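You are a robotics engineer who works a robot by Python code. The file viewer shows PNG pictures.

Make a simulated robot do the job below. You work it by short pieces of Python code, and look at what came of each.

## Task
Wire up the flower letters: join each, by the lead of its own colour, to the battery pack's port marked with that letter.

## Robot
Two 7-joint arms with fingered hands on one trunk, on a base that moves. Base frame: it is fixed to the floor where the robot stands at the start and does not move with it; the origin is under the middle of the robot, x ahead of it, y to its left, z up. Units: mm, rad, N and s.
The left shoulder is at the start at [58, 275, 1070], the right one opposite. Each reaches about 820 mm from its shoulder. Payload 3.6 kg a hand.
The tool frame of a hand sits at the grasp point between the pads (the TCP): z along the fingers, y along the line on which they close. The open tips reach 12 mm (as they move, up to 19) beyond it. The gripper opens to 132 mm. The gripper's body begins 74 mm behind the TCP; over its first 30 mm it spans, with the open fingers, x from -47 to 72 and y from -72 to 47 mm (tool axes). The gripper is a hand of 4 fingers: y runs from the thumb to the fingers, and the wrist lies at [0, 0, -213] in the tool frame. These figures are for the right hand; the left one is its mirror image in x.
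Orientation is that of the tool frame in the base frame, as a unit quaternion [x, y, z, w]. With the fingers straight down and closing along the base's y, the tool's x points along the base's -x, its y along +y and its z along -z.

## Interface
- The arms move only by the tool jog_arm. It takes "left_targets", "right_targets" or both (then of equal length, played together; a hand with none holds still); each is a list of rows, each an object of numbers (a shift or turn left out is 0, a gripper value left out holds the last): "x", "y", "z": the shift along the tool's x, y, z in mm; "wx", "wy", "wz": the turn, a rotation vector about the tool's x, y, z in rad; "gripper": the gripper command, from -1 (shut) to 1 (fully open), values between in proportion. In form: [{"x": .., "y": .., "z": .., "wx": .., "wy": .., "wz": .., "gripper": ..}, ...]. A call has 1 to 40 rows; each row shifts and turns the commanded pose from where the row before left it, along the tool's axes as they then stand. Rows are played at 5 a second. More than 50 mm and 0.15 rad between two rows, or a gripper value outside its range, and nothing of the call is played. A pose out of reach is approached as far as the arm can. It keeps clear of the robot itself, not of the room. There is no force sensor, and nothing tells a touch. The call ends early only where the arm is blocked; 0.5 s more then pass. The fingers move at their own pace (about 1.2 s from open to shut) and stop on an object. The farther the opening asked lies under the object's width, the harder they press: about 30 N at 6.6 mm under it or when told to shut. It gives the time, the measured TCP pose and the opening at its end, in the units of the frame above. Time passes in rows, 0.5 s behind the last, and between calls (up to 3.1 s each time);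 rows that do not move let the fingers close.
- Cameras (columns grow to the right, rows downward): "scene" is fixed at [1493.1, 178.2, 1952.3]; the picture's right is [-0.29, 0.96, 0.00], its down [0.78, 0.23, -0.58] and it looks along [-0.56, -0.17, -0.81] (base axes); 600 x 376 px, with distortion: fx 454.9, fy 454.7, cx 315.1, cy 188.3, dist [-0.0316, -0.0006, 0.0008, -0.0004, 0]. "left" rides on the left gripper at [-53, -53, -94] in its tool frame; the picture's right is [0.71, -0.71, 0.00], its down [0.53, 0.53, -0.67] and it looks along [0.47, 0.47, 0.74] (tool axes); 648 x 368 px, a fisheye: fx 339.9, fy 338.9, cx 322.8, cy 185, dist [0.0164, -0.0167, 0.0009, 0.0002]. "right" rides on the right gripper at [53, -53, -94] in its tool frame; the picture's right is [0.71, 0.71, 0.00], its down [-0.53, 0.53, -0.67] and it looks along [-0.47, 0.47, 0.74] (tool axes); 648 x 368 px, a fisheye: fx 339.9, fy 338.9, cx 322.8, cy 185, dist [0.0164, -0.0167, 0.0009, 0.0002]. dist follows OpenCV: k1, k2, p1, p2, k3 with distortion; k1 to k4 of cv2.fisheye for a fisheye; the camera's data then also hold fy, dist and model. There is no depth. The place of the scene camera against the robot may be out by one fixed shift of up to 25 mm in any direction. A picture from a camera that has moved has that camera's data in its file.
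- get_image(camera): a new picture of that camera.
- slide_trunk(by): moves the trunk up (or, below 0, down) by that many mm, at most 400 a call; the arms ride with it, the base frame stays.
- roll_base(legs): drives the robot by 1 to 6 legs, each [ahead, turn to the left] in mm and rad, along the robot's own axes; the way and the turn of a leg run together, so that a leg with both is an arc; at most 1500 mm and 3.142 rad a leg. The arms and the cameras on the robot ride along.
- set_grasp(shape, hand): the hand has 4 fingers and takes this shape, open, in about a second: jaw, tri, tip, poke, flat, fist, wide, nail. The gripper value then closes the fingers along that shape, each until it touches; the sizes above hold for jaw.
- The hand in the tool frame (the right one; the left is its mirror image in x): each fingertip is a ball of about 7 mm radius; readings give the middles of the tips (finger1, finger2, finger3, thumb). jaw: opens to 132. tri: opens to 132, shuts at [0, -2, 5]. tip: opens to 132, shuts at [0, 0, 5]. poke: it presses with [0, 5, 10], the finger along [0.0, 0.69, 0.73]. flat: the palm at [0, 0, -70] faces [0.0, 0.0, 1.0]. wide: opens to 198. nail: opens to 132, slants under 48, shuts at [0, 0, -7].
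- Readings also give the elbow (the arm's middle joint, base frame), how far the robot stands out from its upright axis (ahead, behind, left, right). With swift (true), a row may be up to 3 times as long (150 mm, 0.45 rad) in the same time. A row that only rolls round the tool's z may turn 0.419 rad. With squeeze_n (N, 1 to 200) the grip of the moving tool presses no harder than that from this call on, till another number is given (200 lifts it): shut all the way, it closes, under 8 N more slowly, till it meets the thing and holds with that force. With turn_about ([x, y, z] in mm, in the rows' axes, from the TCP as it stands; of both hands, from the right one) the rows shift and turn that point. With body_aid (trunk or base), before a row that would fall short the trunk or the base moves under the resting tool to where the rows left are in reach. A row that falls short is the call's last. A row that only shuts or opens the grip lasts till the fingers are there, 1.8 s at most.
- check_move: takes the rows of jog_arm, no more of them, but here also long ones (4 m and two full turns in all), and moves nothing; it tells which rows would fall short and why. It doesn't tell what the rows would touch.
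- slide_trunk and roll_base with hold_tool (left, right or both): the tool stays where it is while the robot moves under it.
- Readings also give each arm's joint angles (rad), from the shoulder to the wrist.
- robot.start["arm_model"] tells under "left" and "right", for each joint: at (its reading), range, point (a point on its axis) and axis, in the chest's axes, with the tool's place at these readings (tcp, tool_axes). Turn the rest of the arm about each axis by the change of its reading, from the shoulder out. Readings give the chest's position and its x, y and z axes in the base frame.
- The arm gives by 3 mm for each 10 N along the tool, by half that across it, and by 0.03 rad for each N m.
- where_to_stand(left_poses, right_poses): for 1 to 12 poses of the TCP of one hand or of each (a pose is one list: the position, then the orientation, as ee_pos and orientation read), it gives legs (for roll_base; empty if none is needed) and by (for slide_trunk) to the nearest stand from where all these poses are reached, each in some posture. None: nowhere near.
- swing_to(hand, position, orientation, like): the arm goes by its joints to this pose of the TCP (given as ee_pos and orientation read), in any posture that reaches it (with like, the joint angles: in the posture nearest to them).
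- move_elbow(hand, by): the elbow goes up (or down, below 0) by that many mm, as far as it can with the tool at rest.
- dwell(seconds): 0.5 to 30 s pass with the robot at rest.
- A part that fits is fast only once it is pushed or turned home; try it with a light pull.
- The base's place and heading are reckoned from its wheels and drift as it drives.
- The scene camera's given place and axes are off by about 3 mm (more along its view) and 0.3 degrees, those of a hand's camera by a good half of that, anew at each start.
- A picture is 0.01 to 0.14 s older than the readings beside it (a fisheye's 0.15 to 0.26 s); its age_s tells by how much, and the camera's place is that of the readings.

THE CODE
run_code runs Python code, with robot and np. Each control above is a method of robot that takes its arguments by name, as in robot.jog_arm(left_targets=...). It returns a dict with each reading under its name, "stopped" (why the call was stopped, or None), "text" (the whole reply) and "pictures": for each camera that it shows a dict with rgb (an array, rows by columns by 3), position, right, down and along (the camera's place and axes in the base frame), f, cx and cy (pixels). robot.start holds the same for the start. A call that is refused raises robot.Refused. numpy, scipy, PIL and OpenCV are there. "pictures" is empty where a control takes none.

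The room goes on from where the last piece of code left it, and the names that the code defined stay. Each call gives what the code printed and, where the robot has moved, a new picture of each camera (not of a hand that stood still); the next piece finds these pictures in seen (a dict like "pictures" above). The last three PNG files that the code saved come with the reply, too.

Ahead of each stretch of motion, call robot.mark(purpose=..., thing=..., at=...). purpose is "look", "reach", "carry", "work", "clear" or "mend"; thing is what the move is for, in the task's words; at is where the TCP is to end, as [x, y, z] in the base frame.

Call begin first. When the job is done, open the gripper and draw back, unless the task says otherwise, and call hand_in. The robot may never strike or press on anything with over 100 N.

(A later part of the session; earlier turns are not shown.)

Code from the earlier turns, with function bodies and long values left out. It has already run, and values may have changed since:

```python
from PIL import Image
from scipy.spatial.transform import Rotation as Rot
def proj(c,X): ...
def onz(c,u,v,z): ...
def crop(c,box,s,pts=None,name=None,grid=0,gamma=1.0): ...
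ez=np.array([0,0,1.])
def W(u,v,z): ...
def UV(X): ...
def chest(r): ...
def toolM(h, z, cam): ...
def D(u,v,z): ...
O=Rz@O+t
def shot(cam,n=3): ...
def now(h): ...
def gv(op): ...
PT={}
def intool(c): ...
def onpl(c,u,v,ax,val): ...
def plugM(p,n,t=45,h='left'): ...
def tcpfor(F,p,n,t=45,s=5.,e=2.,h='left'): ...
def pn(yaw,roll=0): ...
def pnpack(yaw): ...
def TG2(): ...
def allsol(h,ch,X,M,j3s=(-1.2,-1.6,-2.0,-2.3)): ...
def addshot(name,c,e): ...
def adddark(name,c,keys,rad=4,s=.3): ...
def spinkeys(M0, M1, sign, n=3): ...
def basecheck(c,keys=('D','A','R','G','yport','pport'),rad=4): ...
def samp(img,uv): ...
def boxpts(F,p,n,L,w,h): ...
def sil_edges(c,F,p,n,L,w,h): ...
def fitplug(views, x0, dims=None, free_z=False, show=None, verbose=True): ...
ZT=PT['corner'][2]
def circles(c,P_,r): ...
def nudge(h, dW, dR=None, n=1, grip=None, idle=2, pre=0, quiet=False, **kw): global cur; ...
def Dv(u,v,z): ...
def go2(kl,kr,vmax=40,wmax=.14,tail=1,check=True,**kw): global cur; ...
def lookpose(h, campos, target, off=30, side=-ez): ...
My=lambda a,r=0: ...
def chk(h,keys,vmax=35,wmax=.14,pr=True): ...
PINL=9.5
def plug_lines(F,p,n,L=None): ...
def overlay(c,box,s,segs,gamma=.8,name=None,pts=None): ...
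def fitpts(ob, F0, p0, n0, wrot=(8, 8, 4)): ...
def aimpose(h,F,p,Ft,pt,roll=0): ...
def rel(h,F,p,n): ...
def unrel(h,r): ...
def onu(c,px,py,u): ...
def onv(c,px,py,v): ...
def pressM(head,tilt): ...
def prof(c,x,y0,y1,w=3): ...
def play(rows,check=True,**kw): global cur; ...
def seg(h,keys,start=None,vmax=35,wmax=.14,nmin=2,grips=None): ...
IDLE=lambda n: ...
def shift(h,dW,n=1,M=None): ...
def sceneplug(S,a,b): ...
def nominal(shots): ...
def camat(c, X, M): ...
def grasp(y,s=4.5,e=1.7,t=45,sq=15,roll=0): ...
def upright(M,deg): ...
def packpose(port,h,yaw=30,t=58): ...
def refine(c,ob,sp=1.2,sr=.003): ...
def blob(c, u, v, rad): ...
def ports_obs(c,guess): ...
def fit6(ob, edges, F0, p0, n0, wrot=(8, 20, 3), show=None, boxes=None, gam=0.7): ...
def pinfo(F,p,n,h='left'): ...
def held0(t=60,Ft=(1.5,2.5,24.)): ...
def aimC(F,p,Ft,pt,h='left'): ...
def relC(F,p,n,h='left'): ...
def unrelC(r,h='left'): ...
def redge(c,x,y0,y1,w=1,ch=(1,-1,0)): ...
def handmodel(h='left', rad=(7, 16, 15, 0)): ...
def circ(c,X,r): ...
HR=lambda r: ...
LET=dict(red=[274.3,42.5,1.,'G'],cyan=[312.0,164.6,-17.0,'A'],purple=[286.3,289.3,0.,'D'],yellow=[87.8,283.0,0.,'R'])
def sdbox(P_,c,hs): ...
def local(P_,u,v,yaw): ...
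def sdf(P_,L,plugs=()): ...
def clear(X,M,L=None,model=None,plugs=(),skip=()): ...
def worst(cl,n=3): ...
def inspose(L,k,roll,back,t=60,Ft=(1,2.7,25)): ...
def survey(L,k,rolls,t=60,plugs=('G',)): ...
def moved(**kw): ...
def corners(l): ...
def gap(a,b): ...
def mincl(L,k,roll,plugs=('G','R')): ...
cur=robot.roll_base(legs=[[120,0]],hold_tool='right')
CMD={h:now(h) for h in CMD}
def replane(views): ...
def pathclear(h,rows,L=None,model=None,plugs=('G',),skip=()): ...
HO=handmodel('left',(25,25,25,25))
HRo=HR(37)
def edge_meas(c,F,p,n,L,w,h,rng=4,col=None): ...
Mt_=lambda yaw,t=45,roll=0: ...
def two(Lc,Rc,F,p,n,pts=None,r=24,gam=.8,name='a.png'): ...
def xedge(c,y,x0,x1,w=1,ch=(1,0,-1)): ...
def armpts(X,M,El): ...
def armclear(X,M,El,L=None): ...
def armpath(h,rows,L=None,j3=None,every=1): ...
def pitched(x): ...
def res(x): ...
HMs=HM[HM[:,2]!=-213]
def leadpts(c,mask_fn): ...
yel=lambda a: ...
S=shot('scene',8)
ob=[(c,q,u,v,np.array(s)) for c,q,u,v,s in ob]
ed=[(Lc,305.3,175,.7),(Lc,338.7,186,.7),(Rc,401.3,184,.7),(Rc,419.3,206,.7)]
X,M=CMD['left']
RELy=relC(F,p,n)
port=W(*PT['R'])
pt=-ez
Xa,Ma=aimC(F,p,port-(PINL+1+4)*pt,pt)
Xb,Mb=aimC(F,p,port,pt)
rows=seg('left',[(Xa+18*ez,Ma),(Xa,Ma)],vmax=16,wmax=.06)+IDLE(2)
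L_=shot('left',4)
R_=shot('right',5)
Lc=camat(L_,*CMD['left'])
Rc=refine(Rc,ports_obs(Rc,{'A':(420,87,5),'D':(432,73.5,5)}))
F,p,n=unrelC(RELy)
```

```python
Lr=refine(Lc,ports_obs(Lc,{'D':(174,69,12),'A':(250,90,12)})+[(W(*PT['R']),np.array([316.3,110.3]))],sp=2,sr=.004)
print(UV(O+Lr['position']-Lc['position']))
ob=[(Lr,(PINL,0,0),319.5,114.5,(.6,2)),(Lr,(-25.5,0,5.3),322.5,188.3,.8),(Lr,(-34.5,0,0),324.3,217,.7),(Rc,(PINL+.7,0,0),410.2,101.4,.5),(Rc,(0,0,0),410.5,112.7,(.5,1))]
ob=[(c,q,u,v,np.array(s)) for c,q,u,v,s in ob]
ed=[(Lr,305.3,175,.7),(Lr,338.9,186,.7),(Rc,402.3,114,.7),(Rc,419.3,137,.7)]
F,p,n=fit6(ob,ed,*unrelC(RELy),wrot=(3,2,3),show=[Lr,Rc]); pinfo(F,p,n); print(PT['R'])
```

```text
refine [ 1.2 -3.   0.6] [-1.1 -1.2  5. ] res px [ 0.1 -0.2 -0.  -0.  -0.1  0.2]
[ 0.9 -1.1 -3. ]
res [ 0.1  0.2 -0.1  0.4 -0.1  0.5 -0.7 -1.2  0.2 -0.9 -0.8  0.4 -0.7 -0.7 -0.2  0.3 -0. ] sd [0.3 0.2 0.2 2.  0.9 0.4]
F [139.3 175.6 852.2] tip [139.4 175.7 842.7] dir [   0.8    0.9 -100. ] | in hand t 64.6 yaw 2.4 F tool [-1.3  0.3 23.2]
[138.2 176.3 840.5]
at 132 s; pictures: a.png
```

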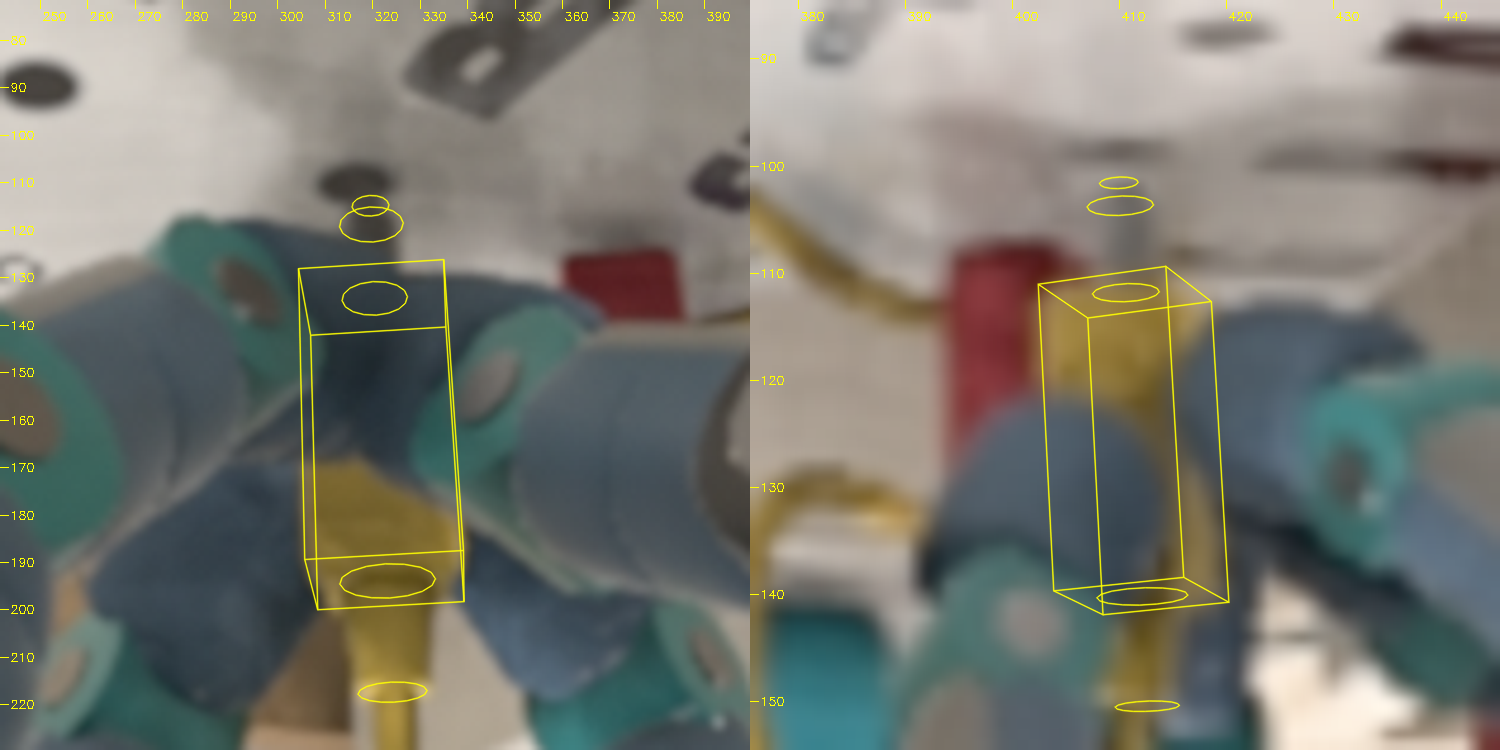

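```python
robot.mark(purpose='work',thing='push the yellow plug into port R',at=list(map(float,CMD['left'][0]-11.7*ez)))
play(dict(left=shift('left',Dv(-1.2,.6,0))+IDLE(1)+shift('left',-12*ez,4)+shift('left',-6*ez,3)+IDLE(2)))
L_=shot('left',4); R_=shot('right',5)
Lc=camat(L_,*now('left')); Rc=camat(R_,*CMD['right'])
Rc=refine(Rc,ports_obs(Rc,{'A':(420,87,5),'D':(432,73.5,5)}))
Lr=refine(Lc,ports_obs(Lc,{k:(*proj(Lc,W(*PT[k]))[0]+[-2,4],13) for k in 'DA'}),sp=2,sr=.004)
two(Lr,Rc,port,-ez,n,np.array([W(*PT[k]) for k in 'RAD']),r=28)
```

```text
t 134.5 left UV [133.6 168.4 857.8] meas-cmd [-0.2  0.8  2.4] mrad [-7.3 -1.8  5.8] gap 7.6 q [1.981, 0.148, -1.991, 1.583, 1.553, -1.122, 1.517] elb [ 302.   60. 1237.]
refine [0.3 0.7 0.1] [-1.  -0.1  0.5] res px [-0.1 -0.   0.1  0.1]
refine [ 2.1 -0.8 -2.3] [-0.6  0.2  2.3] res px [-0.  -0.2  0.   0.2]
at 134 s; pictures: scene, left, a.png
```

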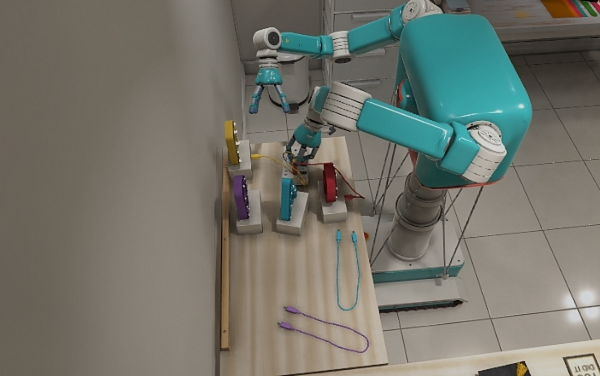

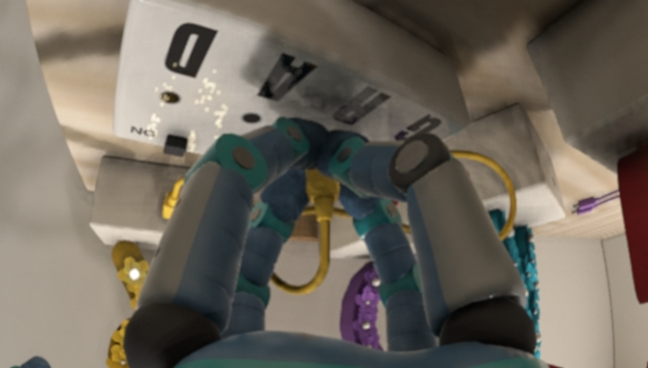

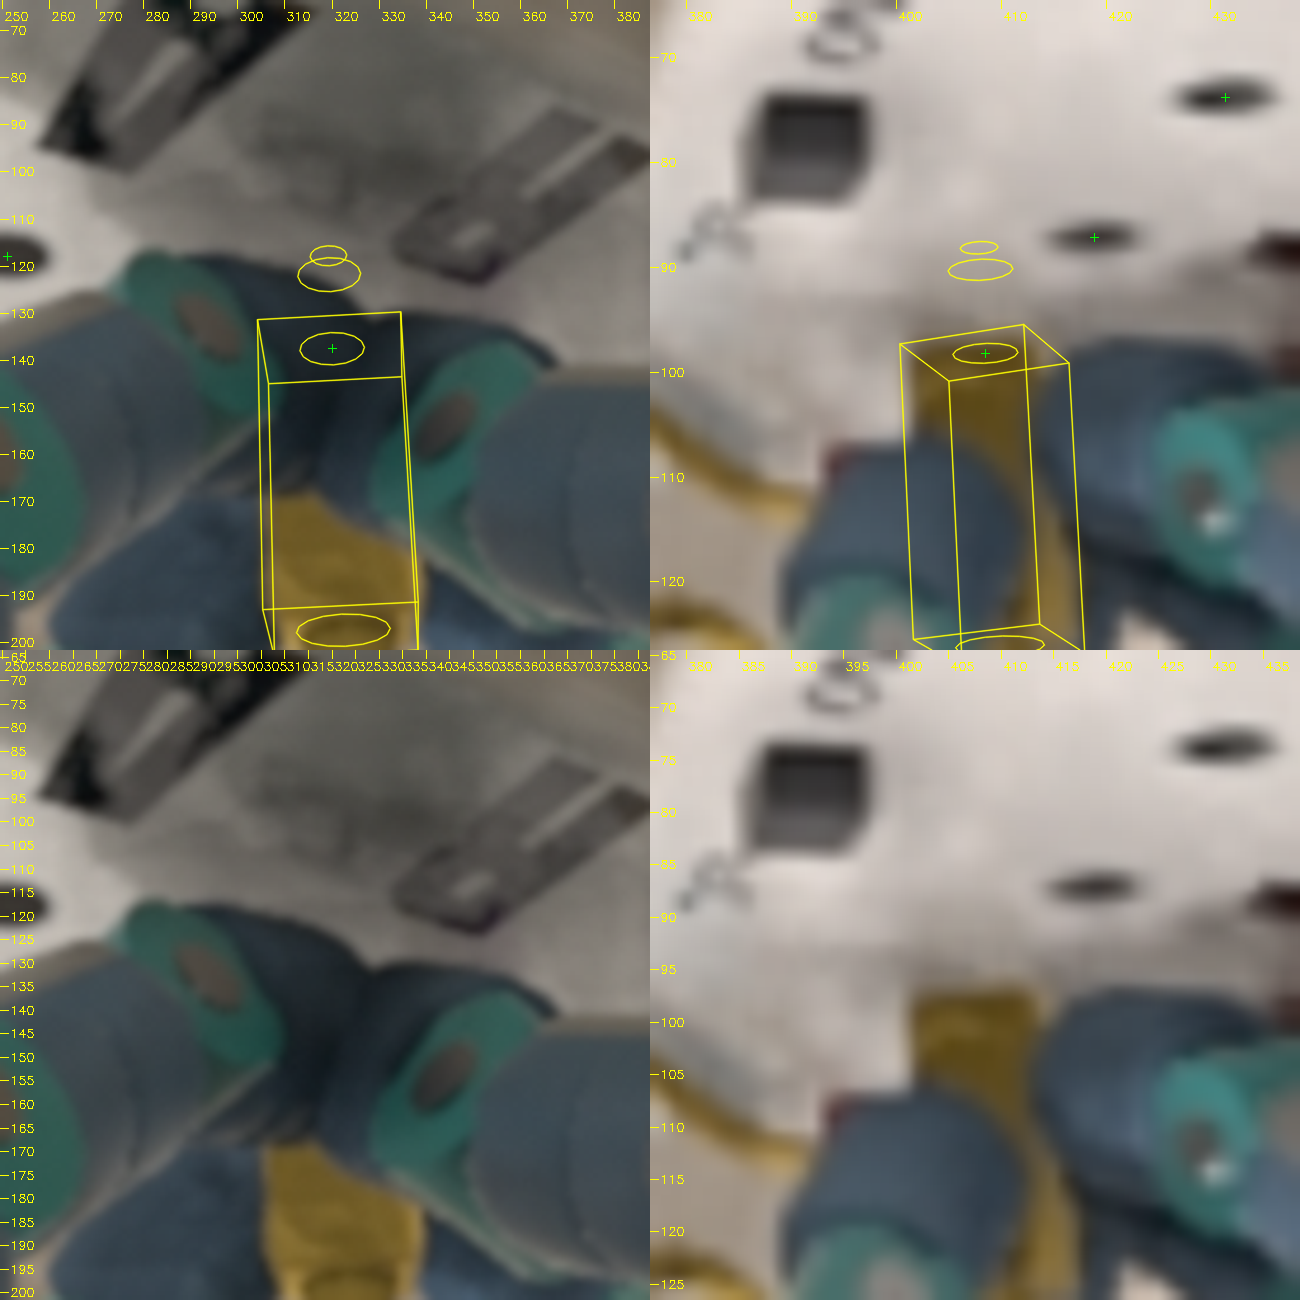

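```python
R0=R_
robot.mark(purpose='work',thing='light pull on the yellow plug in port R',at=list(map(float,CMD['left'][0]+8*ez)))
play(dict(left=shift('left',-1.5*ez)+IDLE(1)+shift('left',9*ez,3)+IDLE(2)))
R_=shot('right',5); S=shot('scene',8)
for c in (R0,R_): print([redge(c,x,92,103,1,(1,0,-1)) for x in (404,408,411)],blob(c,420,87,5))
Image.fromarray(np.hstack([crop(c,(385,80,445,140),11,gamma=.7,grid=10) for c in (R0,R_)])).save('a.png')
crop(S,(210,90,390,330),5,name='b.png',gamma=.8,grid=10)
```

```text
t 136.4 left UV [133.4 167.9 860.1] meas-cmd [-0.5  0.2 -2.8] mrad [-0.7  5.9  1.8] gap 7.0 q [1.981, 0.161, -1.984, 1.59, 1.559, -1.124, 1.506] elb [ 305.   63. 1240.]
[97.64, 97.07, 96.52] [419.   87.2]
[98.16, 97.57, 97.14] [420.4  86.9]
at 136 s; pictures: scene, a.png, b.png
```

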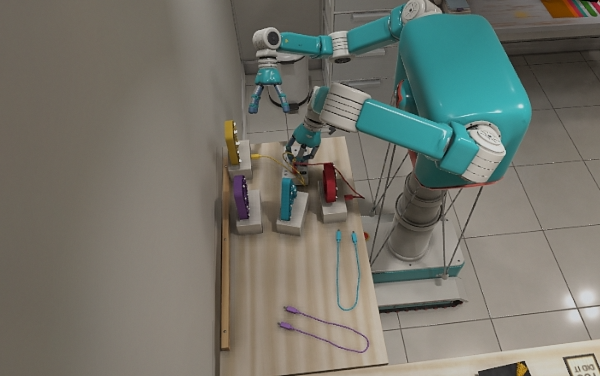

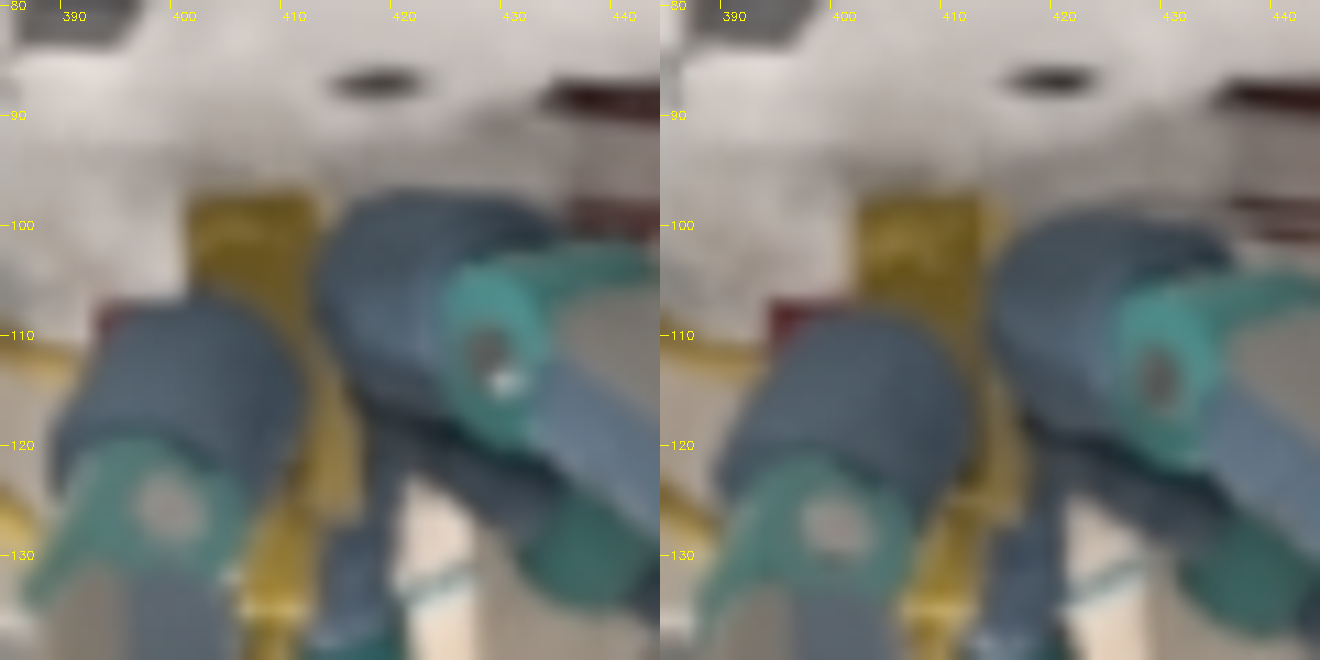

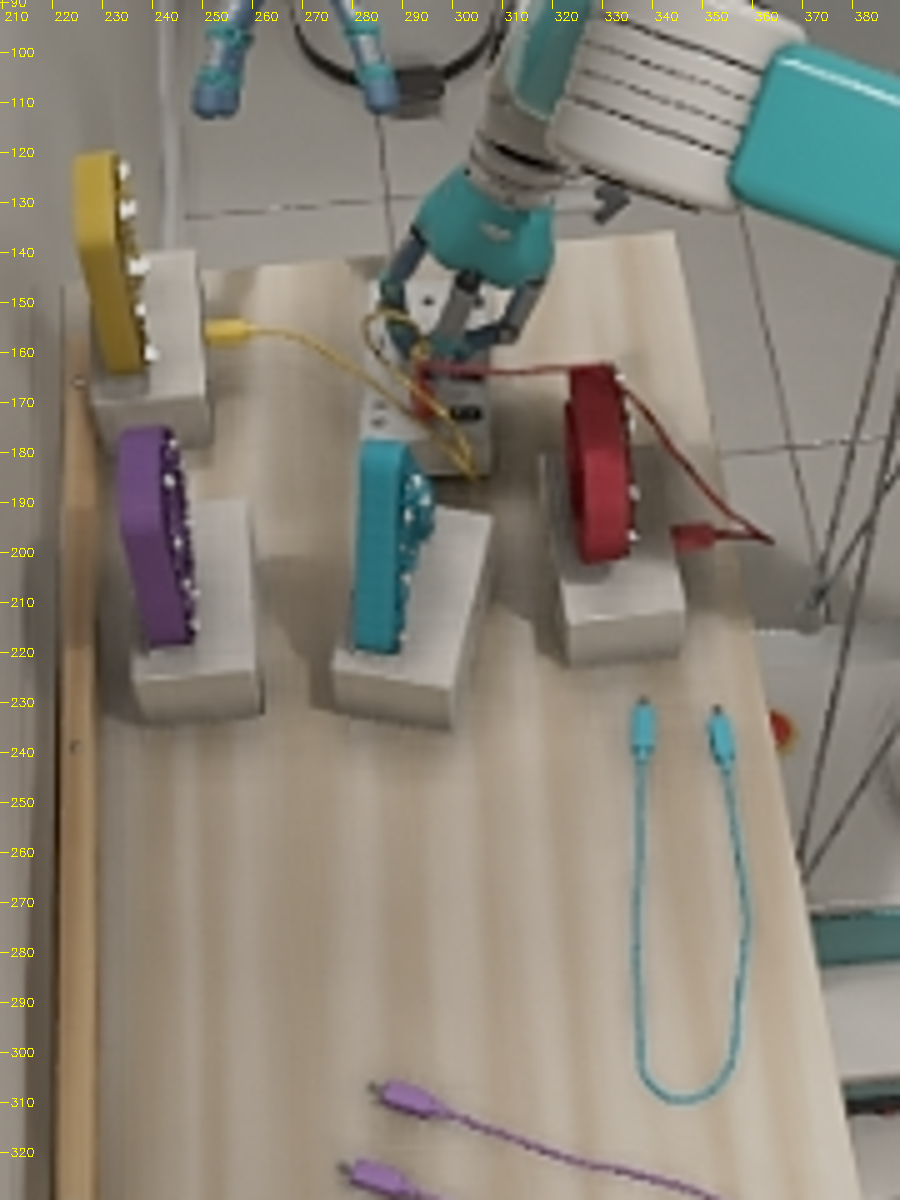

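```python
ch=chest(cur)
def survey2(L,k,rolls,ts=(50,64),j3=-2.0):
    for roll in rolls:
        out=[]
        for t in ts:
            cls=[]; arm=[]
            for b in (22,0):
                X,M=inspose(L,k,roll,b,t,Ft=(1,0,23)); cls.append(clear(X,M,L,model=HMs,plugs=('G','R'),skip=(k+' plinth',)))
                sol=allsol('left',ch,X,M,(j3,))
                arm.append(armclear(X,M,W(*sol[0][1]),L)[0] if sol else (-99,'ik'))
            out.append((t,worst({q:min(c[q] for c in cls) for q in cls[0]},2),min(arm),sol[0][0].round(1) if sol else None))
        print(' roll',roll,out)
for mv in [(0,0,0),(25,0,-15),(35,5,-15),(45,5,-20)]:
    print(mv); survey2(moved(cyan=mv),'cyan',(0,20,40))
for a,b in [((338.2,230.8),(338.2,240.5)),((353.3,232.2),(354.4,242))]:
    f_,y_=sceneplug(S,a,b); Xg,Mg=tcpfor(W(*f_,ZT+5.5),*pn(y_),s=5,e=1.7); print(f_,y_,worst(clear(Xg,Mg,model=HO)),[(q.round(1),e) for q,e in allsol('left',ch,Xg,Mg)])
```

```text
(0, 0, 0)
 roll 0 [(50, [(-25.0, 'red', 67), (-14.5, 'red plinth', 39)], (44.5, 'red'), array([ 1.4,  1. , -2. ,  2.4, -3.1,  1.2,  1.2])), (64, [(-26.3, 'red plinth', 44), (-20.3, 'red', 66)], (69.5, 'red'), array([ 1.2,  1. , -2. ,  2.4,  2.8,  1.4,  1.3]))]
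 roll 20 [(50, [(-10.7, 'red plinth', 39), (-8.0, 'red', 44)], (64.0, 'red'), array([ 1.4,  1.2, -2. ,  2.3,  2.9,  0.8,  1.5])), (64, [(-17.4, 'red plinth', 40), (-5.3, 'red', 62)], (77.8, 'red'), array([ 1.2,  1.1, -2. ,  2.3,  2.6,  1.1,  1.6]))]
 roll 40 [(50, [(-6.7, 'red plinth', 38), (-5.0, 'red', 44)], (90.7, 'red'), array([ 1.3,  1.3, -2. ,  2.2,  2.4,  0.5,  2.1])), (64, [(-13.2, 'red plinth', 39), (-5.6, 'red', 44)], (60.9, 'table'), array([ 1.1,  1.2, -2. ,  2.3,  2.3,  0.9,  2.1]))]
(25, 0, -15)
 roll 0 [(50, [(8.1, 'red plinth', 44), (21.7, 'red', 61)], (84.1, 'red'), array([ 1.4,  1.3, -2. ,  2.3,  3. ,  0.7,  1. ])), (64, [(8.8, 'red plinth', 44), (23.7, 'red', 63)], (84.6, 'table'), array([ 1.2,  1.3, -2. ,  2.3,  2.5,  0.8,  1.3]))]
 roll 20 [(50, [(13.9, 'red plinth', 42), (27.8, 'table', 22)], (112.6, 'red'), array([ 1.4,  1.4, -2. ,  2.2,  2.7,  0.3,  1.6])), (64, [(9.7, 'red plinth', 44), (15.1, 'table', 27)], (80.1, 'table'), array([ 1.2,  1.3, -2. ,  2.2,  2.2,  0.6,  1.9]))]
 roll 40 [(50, [(17.9, 'table', 27), (21.9, 'red plinth', 41)], (107.3, 'table'), array([ 1.3,  1.4, -2. ,  2. ,  1.2,  0.3, -3. ])), (64, [(6.2, 'table', 27), (13.2, 'red plinth', 42)], (71.3, 'table'), array([ 1.2,  1.3, -2. ,  2.1,  1.7,  0.6,  2.6]))]
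(35, 5, -15)
 roll 0 [(50, [(18.0, 'red plinth', 44), (29.2, 'cyan', 0)], (91.2, 'red'), array([ 1.4,  1.3, -2. ,  2.3,  3. ,  0.7,  1. ])), (64, [(18.8, 'red plinth', 44), (25.6, 'table', 27)], (84.6, 'table'), array([ 1.2,  1.3, -2. ,  2.3,  2.4,  0.8,  1.3]))]
 roll 20 [(50, [(24.2, 'red plinth', 44), (27.8, 'table', 22)], (120.8, 'red'), array([ 1.4,  1.4, -2. ,  2.2,  2.6,  0.3,  1.6])), (64, [(15.1, 'table', 27), (19.6, 'red plinth', 44)], (81.2, 'table'), array([ 1.2,  1.4, -2. ,  2.2,  2.1,  0.6,  1.9]))]
 roll 40 [(50, [(17.9, 'table', 27), (29.7, 'cyan', 0)], (104.5, 'table'), array([ 1.3,  1.4, -2. ,  2. ,  1.1,  0.3, -2.9])), (64, [(6.2, 'table', 27), (23.5, 'red plinth', 44)], (73.9, 'table'), array([ 1.2,  1.4, -2. ,  2.1,  1.6,  0.6,  2.7]))]
(45, 5, -20)
 roll 0 [(50, [(29.2, 'cyan', 0), (34.1, 'table', 18)], (111.3, 'red'), array([ 1.4,  1.4, -2. ,  2.3,  3. ,  0.5,  1. ])), (64, [(25.6, 'table', 27), (32.5, 'cyan', 0)], (85.8, 'table'), array([ 1.2,  1.4, -2. ,  2.2,  2.3,  0.6,  1.5]))]
 roll 20 [(50, [(27.8, 'table', 22), (29.3, 'cyan', 0)], (140.2, 'table'), array([ 1.4,  1.4, -2. ,  2.1,  2. ,  0.1,  2.1])), (64, [(15.1, 'table', 27), (32.7, 'cyan', 0)], (88.9, 'table'), array([ 1.2,  1.4, -2. ,  2.1,  1.8,  0.5,  2.2]))]
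 roll 40 [(50, [(17.9, 'table', 27), (29.7, 'cyan', 0)], (99.4, 'table'), array([ 1.3,  1.4, -2. ,  1.9,  0.6,  0.4, -2.5])), (64, [(6.2, 'table', 27), (33.3, 'cyan', 0)], (78.8, 'table'), array([ 1.2,  1.4, -2. ,  2. ,  1.3,  0.5,  3. ]))]
[369.1  72.6] -97.74740444480133 [(-3.5, 'table', 17), (23.9, 'red plinth', 1), (45.9, 'red', 5)] [(array([ 0.8,  1.4, -1.2,  2. , -1. ,  0.8, -2.2]), array([ 699., -103., 1102.])), (array([ 1.1,  1.4, -1.6,  2. , -0.8,  0.7, -2.4]), array([ 690.,  -78., 1141.])), (array([ 1.4,  1.4, -2. ,  2. , -0.5,  0.6, -2.6]), array([ 673.,  -52., 1177.])), (array([ 1.6,  1.3, -2.3,  1.9, -0.1,  0.5, -2.9]), array([ 651.,  -28., 1205.]))]
[378.4  30.2] -93.28093869929157 [(-3.5, 'table', 17), (35.4, 'red plinth', 0), (57.9, 'red', 5)] [(array([ 0.6,  1.5, -1.2,  2.1, -1. ,  0.6, -2.2]), array([ 714., -138., 1123.])), (array([ 1. ,  1.5, -1.6,  2.1, -0.8,  0.5, -2.3]), array([ 707., -115., 1153.])), (array([ 1.3,  1.5, -2. ,  2.1, -0.6,  0.4, -2.6]), array([ 694.,  -90., 1181.])), (array([ 1.5,  1.4, -2.3,  2.1, -0.2,  0.4, -2.9]), array([ 678.,  -66., 1204.]))]
at 136 s; pictures: none, as the robot has not moved
```

```python
f,yw=np.array([368.5,73.]),-96.
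Xg,Mg=tcpfor(W(*f,ZT+5.5),*pn(yw),s=5,e=1.7); Xp=Xg-8*Mg[:,2]+24*ez
X0,M0=CMD['left']; X0=X0-1.5*ez; sk_=spinkeys(M0,Mg,0)
keys=[(X0+Dv(-13,-20,20),M0),(W(108,122,950),sk_(.1)),(W(150,105,1035),sk_(.3)),(W(290,90,1040),sk_(.6)),(W(395,80,975),sk_(.88)),(Xp+Dv(8,0,30),Mg),(Xp,Mg)]
rl=shift('left',-1.5*ez)+[dict(gripper=gv(28))]+seg('left',keys,start=(X0,M0),vmax=42,grips={6:gv(36)})+IDLE(2)
H28=handmodel('left',(21,21,21,21)); H28=H28[H28[:,2]!=-213]
pathclear('left',rl,model=H28,plugs=('G',)); armpath('left',rl); play(dict(left=list(rl)),check='only')
def letgrip(h,L,k,depth,head,tilt,camside,along=0):
    u,v,yaw,_=L[k]; p=pn(yaw)[0]; l=np.cross(ez,p); a,t=np.radians([head,tilt]); z=D(np.sin(a),np.cos(a),0)*np.sin(t)-ez*np.cos(t)
    c={'right':-l,'left':l,'front':-p,'back':p}[camside]; M=toolM(h,z,c)
    return W(u,v,982.7-depth)+44*p+along*l-5*z,M
Xr,Mr=letgrip('right',LET,'cyan',36,55,16,'right')
L2=moved(cyan=(35,5,-15)); Xr2,Mr2=letgrip('right',L2,'cyan',36,45,16,'right')
XR0,MR0=CMD['right']; Xrp=Xr-62*Mr[:,2]
sr_=spinkeys(MR0,Mr,0)
rr=seg('right',[(W(10,225,1010),sr_(.3)),(W(150,200,1060),sr_(.75)),(Xrp,Mr)],vmax=42,grips={3:gv(64)})
HR64=handmodel('right',(39,)*4); HR64=HR64[HR64[:,2]!=-213]
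pathclear('right',rr,model=HRo); pathclear('right',rr,model=HR64)
rr2=rr+seg('right',[(Xr,Mr)],start=(Xrp,Mr))+seg('right',[(Xr2,Mr2)],start=(Xr,Mr))
o=robot.check_move(right_targets=[{k:v for k,v in r.items() if k!='gripper'} for r in rr2]); print(o['text'].split('\n')[0]); print(len(rl),len(rr)); print(UV(Xr-213*Mr[:,2]),UV(Xr2-213*Mr2[:,2]))
```

```text
left 21 [(-3.5, 'plugG', 'row', 0, 'sph', 39), (1.8, 'pack', 'row', 0, 'sph', 0), (28.2, 'table', 'row', 18, 'sph', 17), (30.4, 'red', 'row', 10, 'sph', 34)]
arm [(99.3, 'red', 0), (99.3, 'red', 1)] q min [ 1.4  0.1 -2.   1.6  1.6 -1.1  0.6] max [ 2.5  1.7 -2.   2.3  2.6 -0.6  1.6]
ok 21
right 12 [(24.9, 'cyan', 'row', 11, 'sph', 17), (51.1, 'red', 'row', 11, 'sph', 10), (76.4, 'yellow', 'row', 1, 'sph', 39), (86.7, 'purple', 'row', 11, 'sph', 35)]
right 12 [(25.9, 'cyan', 'row', 11, 'sph', 17), (50.7, 'red', 'row', 11, 'sph', 5), (75.3, 'yellow', 'row', 1, 'sph', 39), (85.4, 'purple', 'row', 11, 'sph', 35)]
right hand would fall short: row 7, 8, 9, 10, 11, 12 (row 7: the arm would meet the other arm; short by 23.0 mm and 0.035 rad; no clear posture reaches the last pose from here; it does with the base 200.0 mm ahead and 0.0 to the left and the trunk moved by -300.0; with body_aid the robot looks for a place from which the rows are in reach)
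21 12
[ 249.9  172.2 1156.3] [ 289.2  168.1 1156.3]
at 136 s; pictures: scene
```

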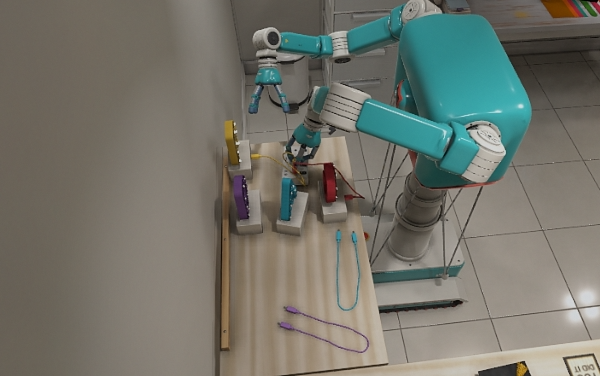

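```python
rl[1]['gripper']=gv(27)
rrd=IDLE(9)+rr
ext=seg('right',[(Xr,Mr)],start=(Xrp,Mr))+seg('right',[(Xr2,Mr2)],start=(Xr,Mr))
print(play(dict(left=list(rl),right=rrd+ext),check='only'))
def mindist(rl,rr):
    P={h:list(CMD[h]) for h in CMD}; out=[]
    for i in range(max(len(rl),len(rr))):
        for h,v in (('left',rl),('right',rr)):
            if i<len(v):
                r=v[i]; X,M=P[h]; P[h]=[X+M@np.array([r.get(k,0) for k in 'xyz']),M@Rot.from_rotvec([r.get(k,0) for k in ('wx','wy','wz')]).as_matrix()]
        a=P['left'][0]+HO[:,:3]@P['left'][1].T; b=P['right'][0]+HRo[:,:3]@P['right'][1].T
        out.append(round(float((np.linalg.norm(a[:,None]-b[None],axis=2)-HO[:,3,None]-HRo[None,:,3]).min())))
    print('hands apart',out)
mindist(rl,rrd+ext)
```

```text
NOT MOVED: right hand would fall short: row 24, 25 (row 24: the arm would meet the robot's body; short by 15.0 mm and 0.122 rad; no clear posture reaches the last pose from here; it does with the base 200.0 mm ahead and 0.0 to the left and the trunk moved by -300.0; with body_aid the robot looks for a place from which the rows are in reach)
False
hands apart [100, 100, 97, 93, 100, 121, 144, 173, 203, 230, 248, 258, 263, 261, 248, 227, 199, 168, 135, 114, 104, 95, 90, 88, 80]
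at 136 s; pictures: scene
```

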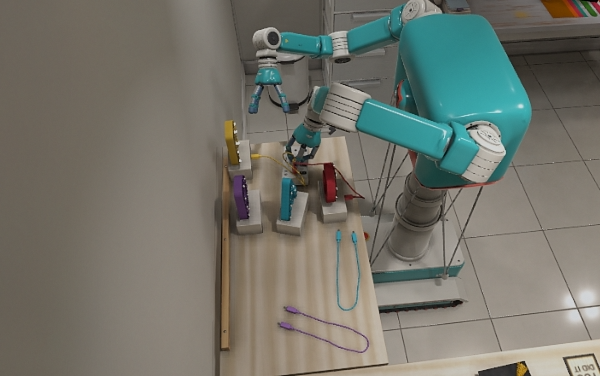

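```python
for mv in [(15,10,-22),(20,10,-20),(20,15,-25),(10,15,-28)]:
    print(mv); survey2(moved(cyan=mv),'cyan',(0,))
def tryr(mv,head,tilt,head2,tilt2):
    Xr,Mr=letgrip('right',LET,'cyan',38,head,tilt,'right'); L2=moved(cyan=mv); Xr2,Mr2=letgrip('right',L2,'cyan',38,head2,tilt2,'right')
    Xrp=Xr-64*Mr[:,2]; sr_=spinkeys(MR0,Mr,0)
    rr=seg('right',[(W(10,225,1010),sr_(.3)),(W(150,200,1060),sr_(.75)),(Xrp,Mr)],vmax=42,grips={3:gv(64)})
    ext=seg('right',[(Xr,Mr)],start=(Xrp,Mr))+seg('right',[(Xr2,Mr2)],start=(Xr,Mr))+shift('right',Dv(8,0,-6),1,Mr2)
    print(mv,head,tilt,UV(Xr2-213*Mr2[:,2]).round(),end=' '); play(dict(left=list(rl),right=IDLE(9)+rr+ext),check='only')
for mv in [(20,10,-20),(20,15,-25)]:
    for head,tilt in [(73,16),(73,22),(80,22),(85,26)]:
        tryr(mv,head,tilt,head+mv[2],tilt)
```

```text
(15, 10, -22)
 roll 0 [(50, [(10.5, 'red plinth', 44), (28.2, 'red', 66)], (87.9, 'red'), array([ 1.4,  1.3, -2. ,  2.3,  3. ,  0.5,  0.9])), (64, [(11.0, 'red plinth', 44), (25.6, 'table', 27)], (85.1, 'table'), array([ 1.2,  1.3, -2. ,  2.2,  2.3,  0.6,  1.4]))]
(20, 10, -20)
 roll 0 [(50, [(11.8, 'red plinth', 44), (29.2, 'cyan', 0)], (88.1, 'red'), array([ 1.4,  1.3, -2. ,  2.3,  3. ,  0.6,  1. ])), (64, [(12.4, 'red plinth', 44), (25.6, 'table', 27)], (84.7, 'table'), array([ 1.2,  1.3, -2. ,  2.2,  2.4,  0.7,  1.4]))]
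(20, 15, -25)
 roll 0 [(50, [(22.2, 'red plinth', 44), (29.2, 'cyan', 0)], (98.8, 'red'), array([ 1.4,  1.3, -2. ,  2.2,  3. ,  0.4,  0.9])), (64, [(22.6, 'red plinth', 44), (25.6, 'table', 27)], (87.2, 'table'), array([ 1.2,  1.3, -2. ,  2.2,  2.2,  0.5,  1.5]))]
(10, 15, -28)
 roll 0 [(50, [(18.6, 'red plinth', 44), (29.2, 'cyan', 0)], (96.6, 'red'), array([ 1.4,  1.3, -2. ,  2.2,  3. ,  0.4,  0.9])), (64, [(18.9, 'red plinth', 44), (25.6, 'table', 27)], (88.4, 'table'), array([ 1.3,  1.3, -2. ,  2.1,  2.2,  0.5,  1.6]))]
(20, 10, -20) 73 16 [ 268.  179. 1154.] NOT MOVED: right hand would fall short: row 25, 26, 28 (row 25: the arm would meet the robot's body; short by 7.0 mm and 0.122 rad; no clear posture reaches the last pose from here; it does with the base 200.0 mm ahead and 0.0 to the left and the trunk moved by -300.0; it does with the tool turned by [0.122, -0.227, 0.052] rad about the base axes; with body_aid the robot looks for a place from which the rows are in reach)
(20, 10, -20) 73 22 [ 251.  166. 1147.] NOT MOVED: right hand would fall short: row 28 (row 28: the arm would meet the robot's body; short by 10.0 mm and 0.0 rad; no clear posture reaches the last pose from here; it does with the base 100.0 mm ahead and 0.0 to the left and the trunk moved by -300.0; it does with the tool turned by [0.227, -0.454, 0.14] rad about the base axes; with body_aid the robot looks for a place from which the rows are in reach)
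(20, 10, -20) 80 22 [ 245.  174. 1147.] ok 28
(20, 10, -20) 85 26 [ 229.  175. 1141.] ok 27
(20, 15, -25) 73 16 [ 271.  179. 1154.] NOT MOVED: right hand would fall short: row 25, 26, 27, 29 (row 25: the arm would meet the robot's body; short by 5.0 mm and 0.105 rad; no clear posture reaches the last pose from here; it does with the base 200.0 mm ahead and 0.0 to the left and the trunk moved by -300.0; with body_aid the robot looks for a place from which the rows are in reach)
(20, 15, -25) 73 22 [ 254.  165. 1147.] NOT MOVED: right hand would fall short: row 29 (row 29: the arm would meet the robot's body; short by 10.0 mm and 0.0 rad; no clear posture reaches the last pose from here; it does with the base 100.0 mm ahead and 0.0 to the left and the trunk moved by -300.0; it does with the tool turned by [0.192, -0.471, 0.14] rad about the base axes; with body_aid the robot looks for a place from which the rows are in reach)
(20, 15, -25) 80 22 [ 248.  173. 1147.] NOT MOVED: right hand would fall short: row 29 (row 29: the arm would meet the robot's body; short by 10.0 mm and 0.0 rad; no clear posture reaches the last pose from here; it does with the base 100.0 mm ahead and 0.0 to the left and the trunk moved by -300.0; it does with the tool turned by [0.192, -0.471, 0.122] rad about the base axes; with body_aid the robot looks for a place from which the rows are in reach)
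(20, 15, -25) 85 26 [ 232.  172. 1141.] ok 28
at 136 s; pictures: scene
```

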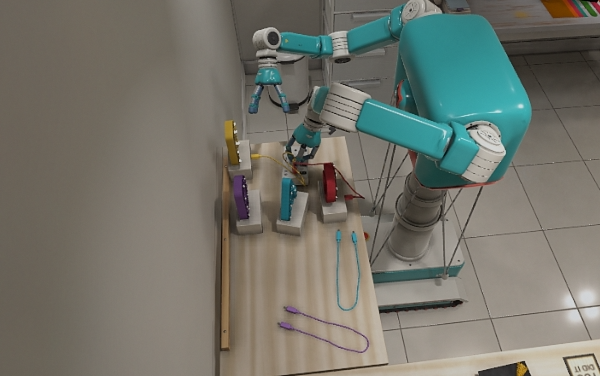

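```python
MVc=(20,12,-22)
Xr,Mr=letgrip('right',LET,'cyan',38,78,27,'right'); L2=moved(cyan=MVc); Xr2,Mr2=letgrip('right',L2,'cyan',38,78+MVc[2],27,'right')
Xrp=Xr-66*Mr[:,2]; sr_=spinkeys(MR0,Mr,0)
rr=seg('right',[(W(10,225,1005),sr_(.3)),(W(150,200,1045),sr_(.75)),(Xrp,Mr)],vmax=42,grips={3:gv(70)})
ext=seg('right',[(Xr,Mr)],start=(Xrp,Mr))+seg('right',[(Xr2,Mr2)],start=(Xr,Mr))+shift('right',Dv(8,0,-6),1,Mr2)
pathclear('right',rr,model=HRo)
if play(dict(left=list(rl),right=IDLE(9)+rr+ext),check='only'):
    robot.mark(purpose='clear',thing='yellow plug in port R',at=list(map(float,keys[0][0])))
    play(dict(left=rl[:2]),check=False)
    robot.mark(purpose='reach',thing='plug of the cyan lead (left hand) and the cyan letter (right hand)',at=list(map(float,Xp)))
    play(dict(left=rl[2:]+IDLE(1),right=IDLE(7)+rr+IDLE(1)),check=False)
    L_=shot('left',5); R_=shot('right',5); S=shot('scene',5)
    crop(S,(200,70,420,330),4,name='b.png',gamma=.8)
    Image.fromarray(np.hstack([crop(L_,(280,80,380,220),6,gamma=.8,grid=10),crop(R_,(200,0,450,280),3,gamma=.8,grid=20)])).save('a.png')
```

```text
right 11 [(27.1, 'cyan', 'row', 10, 'sph', 17), (54.5, 'red', 'row', 10, 'sph', 10), (76.4, 'yellow', 'row', 1, 'sph', 39), (82.0, 'purple', 'row', 10, 'sph', 39)]
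ok 27
t 137.8 left UV [133.6 167.2 862.1] meas-cmd [-0.3 -0.4  0.7] mrad [-4.7  1.6  1.7] gap 27.4 q [1.983, 0.157, -1.984, 1.587, 1.557, -1.127, 1.508] elb [ 302.   56. 1242.]
t 142.0 left UV [389.2  75.6 847.9] meas-cmd [ 0.3  0.4 -2.1] mrad [-6.8  1.7 -5.7] gap 35.7 q [1.328, 1.477, -1.869, 2.025, 2.55, -0.613, 0.658] elb [ 687.  -82. 1183.]
t 142.0 right UV [ 267.8  199.  1007.9] meas-cmd [ 0.1 -1.  -0.1] mrad [-2.6  3.6 -2.1] gap 69.3 q [1.384, 0.044, -0.686, 1.267, -2.033, 1.588, 2.337] elb [ -64.   69. 1084.]
at 142 s; pictures: scene, right, left, b.png, a.png
```

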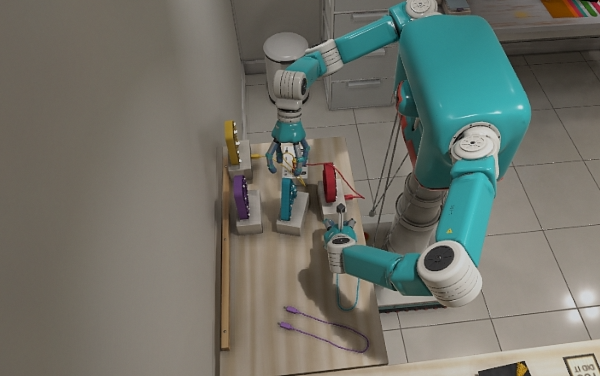

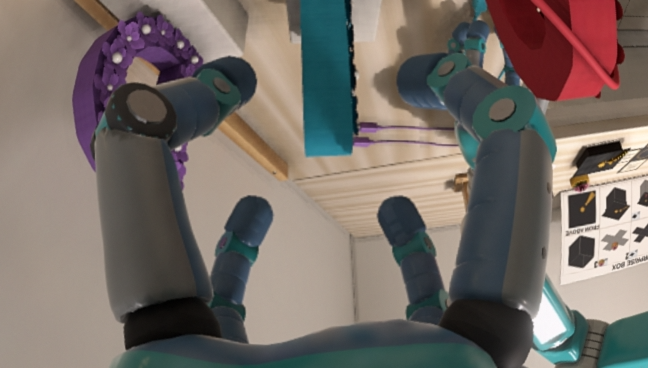

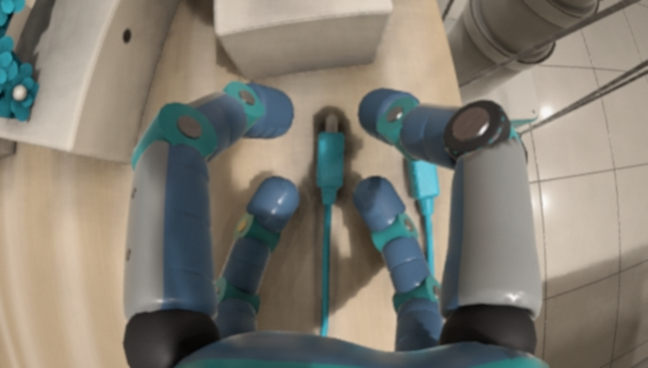

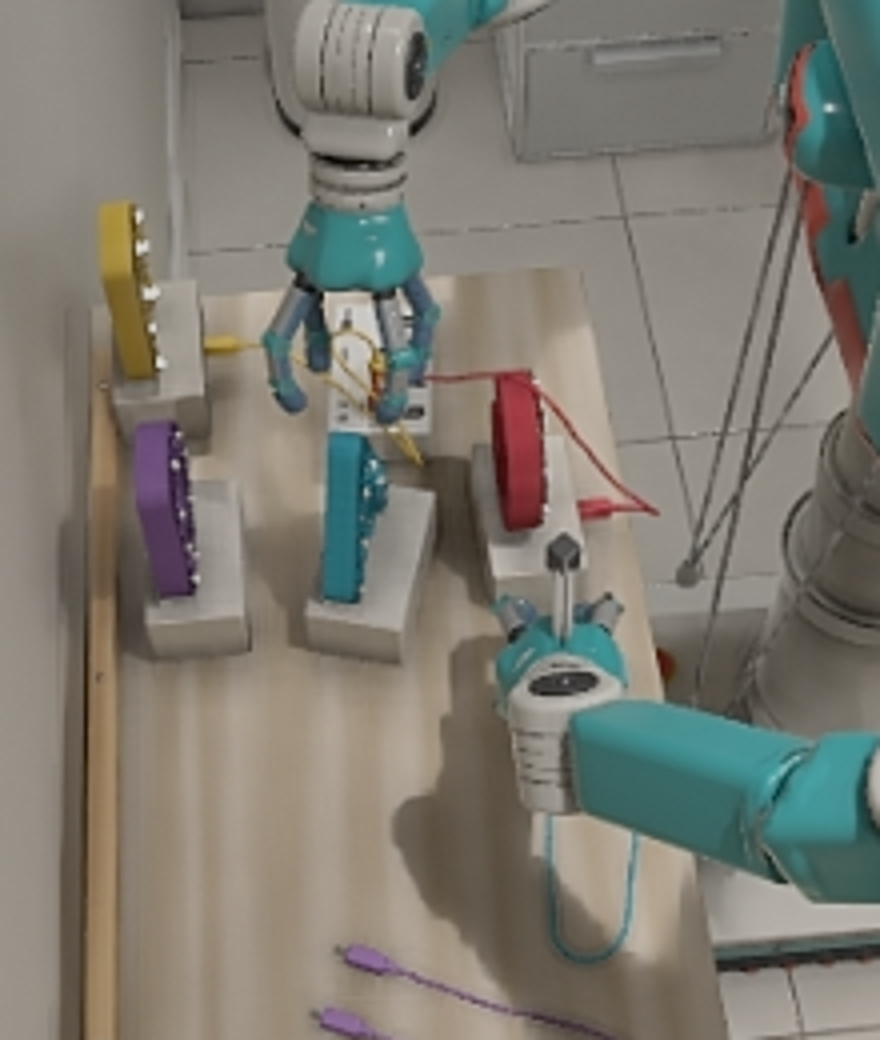

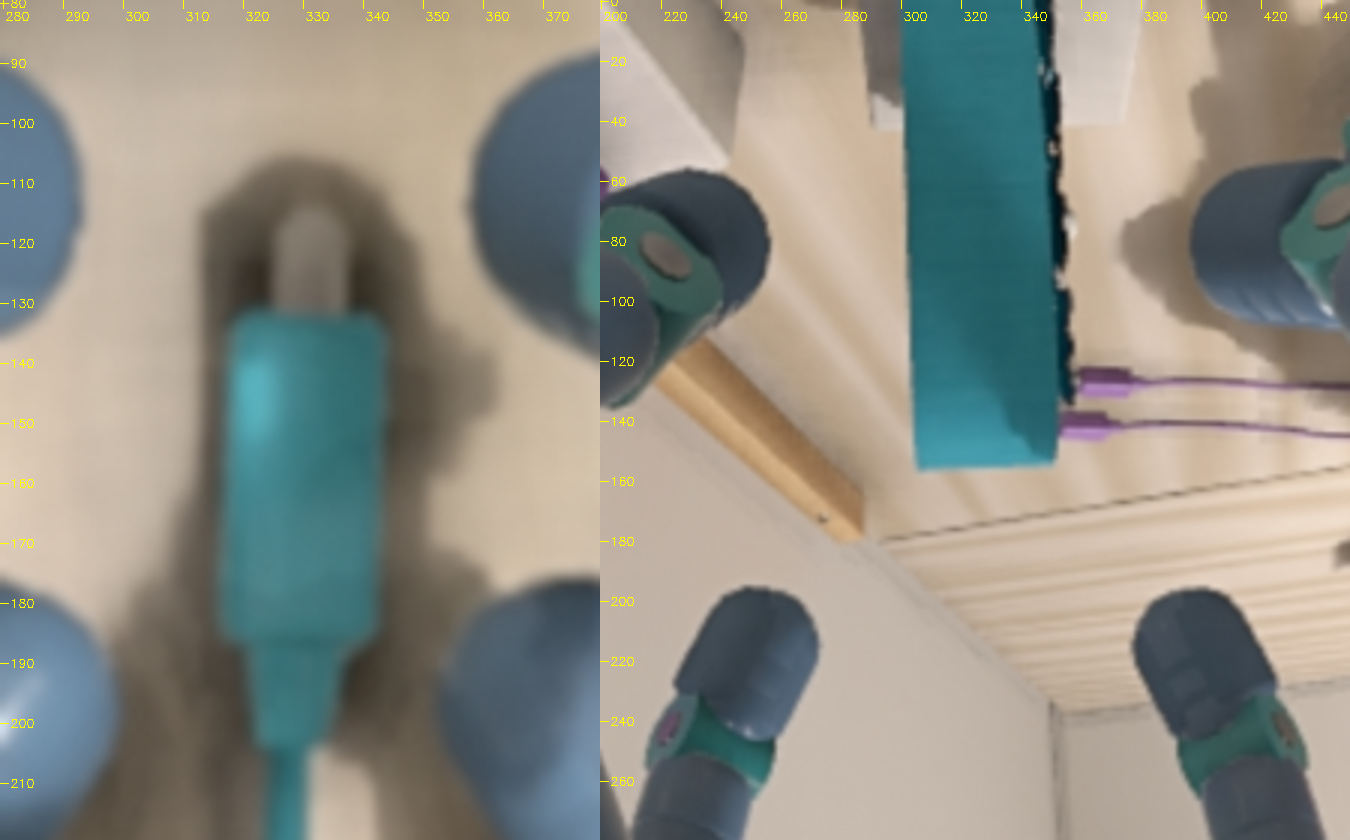

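```python
Lc=camat(L_,*CMD['left']); Rc=camat(R_,*CMD['right'])
a_=UV(onz(Lc,331,131.5,ZT+11)); b_=UV(onz(Lc,329,186,ZT+11)); print(a_,b_,np.linalg.norm(a_-b_)); yw2=np.degrees(np.arctan2(*(a_-b_)[:2]))
y=fitplug([Lc],[a_[0],a_[1],yw2,ZT+5.5],show='a.png')
Ln=camat(L_,*now('left')); y2=fitplug([Ln],[a_[0],a_[1],yw2,ZT+5.5])
y3=fitplug([Lc],[a_[0],a_[1],yw2,ZT+5.5],free_z=True)
for px in [(305,155.5),(352,154)]: print('apex',UV(onz(Rc,*px,982.7)))
for px in [(290,42),(374,41),(241,55)]: print('plinth',UV(onz(Rc,*px,852.7)))
hl=blob(Lc,127,36,9); print('port',UV(onz(Lc,*hl,838.4)),UV(onz(Ln,*hl,838.4)))
print(UV(W(*LET['cyan'][:2],982.7)+44*pn(-17)[0]+13*np.cross(ez,pn(-17)[0])))
```

```text
[369.1  70.6 811.4] [394.5  74.1 811.4] 25.65017259726177
fit [369.2  70.4 -98.3 805.9] rms px 0.18 [43]
fit [369.7  71.  -98.7 805.9] rms px 0.31 [43]
fit [369.2  70.5 -98.3 806.1] rms px 0.18 [43]
apex [306.9 219.4 982.7]
apex [314.1 197.2 982.7]
plinth [351.1 246.  852.7]
plinth [372.5 180.2 852.7]
plinth [349.4 290.5 852.7]
port [314.7 163.  838.4] [315.3 162.2 838.4]
[311.6 210.5 982.7]
at 142 s; pictures: a.png
```

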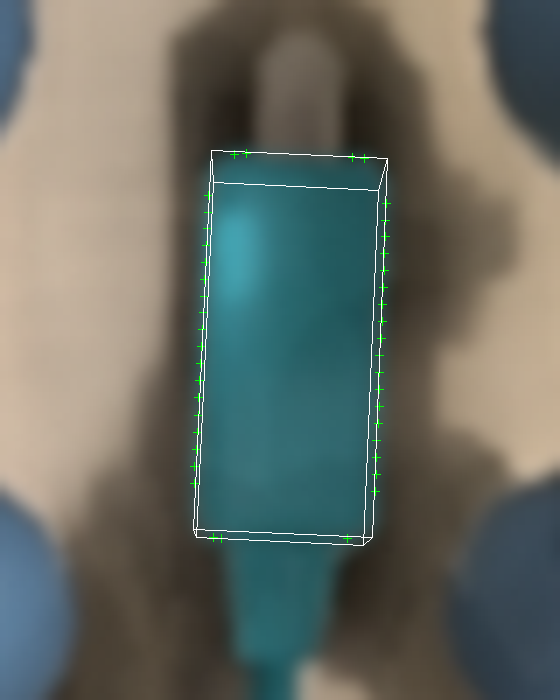

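```python
LET['cyan'][:3]=[313.5,163.3,-17.3]
Xr,Mr=letgrip('right',LET,'cyan',43,78,27,'right'); Xr=Xr+Dv(0,-.5,0)
Xg,Mg=tcpfor(W(y[0],y[1],y[3]),*pn(y[2]),t=45,s=4.7,e=1.7); Xg=Xg-.4*np.cross(ez,pn(y[2])[0])
X1=Xg+3.5*ez
rl=seg('left',[(X1+12*ez,Mg),(X1,Mg)],vmax=7)+[dict(gripper=gv(29))]+shift('left',-3.5*ez,1,Mg)+IDLE(1)+[dict(gripper=-1.)]+IDLE(1)
rr=seg('right',[(Xr,Mr)],vmax=15)
HR70=handmodel('right',(42,)*4); HR70=HR70[HR70[:,2]!=-213]
pathclear('right',rr,model=HR70); print(len(rl),len(rr))
robot.mark(purpose='reach',thing='plug of the cyan lead (left hand) and the cyan letter (right hand)',at=list(map(float,Xg)))
if play(dict(left=rl,right=rr)):
    play(dict(right=[dict(gripper=-1.)]+IDLE(1)),squeeze_n=40)
    print(cur['right_fingertips'],cur['left_fingertips'])
    L_=shot('left',3); R_=shot('right',3)
    crop(L_,(270,80,390,230),6,name='a.png',grid=10,gamma=.8)
```

```text
right 7 [(4.3, 'cyan', 'row', 3, 'sph', 17), (43.3, 'red', 'row', 3, 'sph', 10), (58.7, 'purple', 'row', 6, 'sph', 44), (65.0, 'cyan plinth', 'row', 6, 'sph', 51)]
11 7
t 145.6 left UV [383.9  71.2 821.2] meas-cmd [-0.3 -1.   0.8] mrad [-3.9  4.4  6.4] gap 6.6 q [1.253, 1.407, -1.852, 1.972, 2.548, -0.597, 0.604] elb [ 682.  -61. 1166.]
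t 145.6 right UV [298.2 203.1 944.5] meas-cmd [-0.  -1.2  0.3] mrad [-5.3  1.2  0.4] gap 69.7 q [1.333, -0.044, -0.768, 1.126, -2.094, 1.443, 2.279] elb [ -44.   52. 1057.]
t 148.3 right UV [298.  203.5 944.1] meas-cmd [-0.2 -0.8 -0.1] mrad [-5.3  1.2  0.4] gap 37.1 q [1.332, -0.044, -0.77, 1.127, -2.096, 1.442, 2.279] elb [ -44.   52. 1057.]
[[23.2, -0.7, 3.8], [-0.4, 23.4, 4.5], [-23.2, -0.2, 4.4], [0.4, -24.4, 4.2]] [[-6.0, 0.4, 6.0], [0.6, 14.3, 2.6], [14.3, 0.0, 3.4], [-0.2, -3.6, 3.8]]
at 148 s; pictures: scene, right, left, a.png
```

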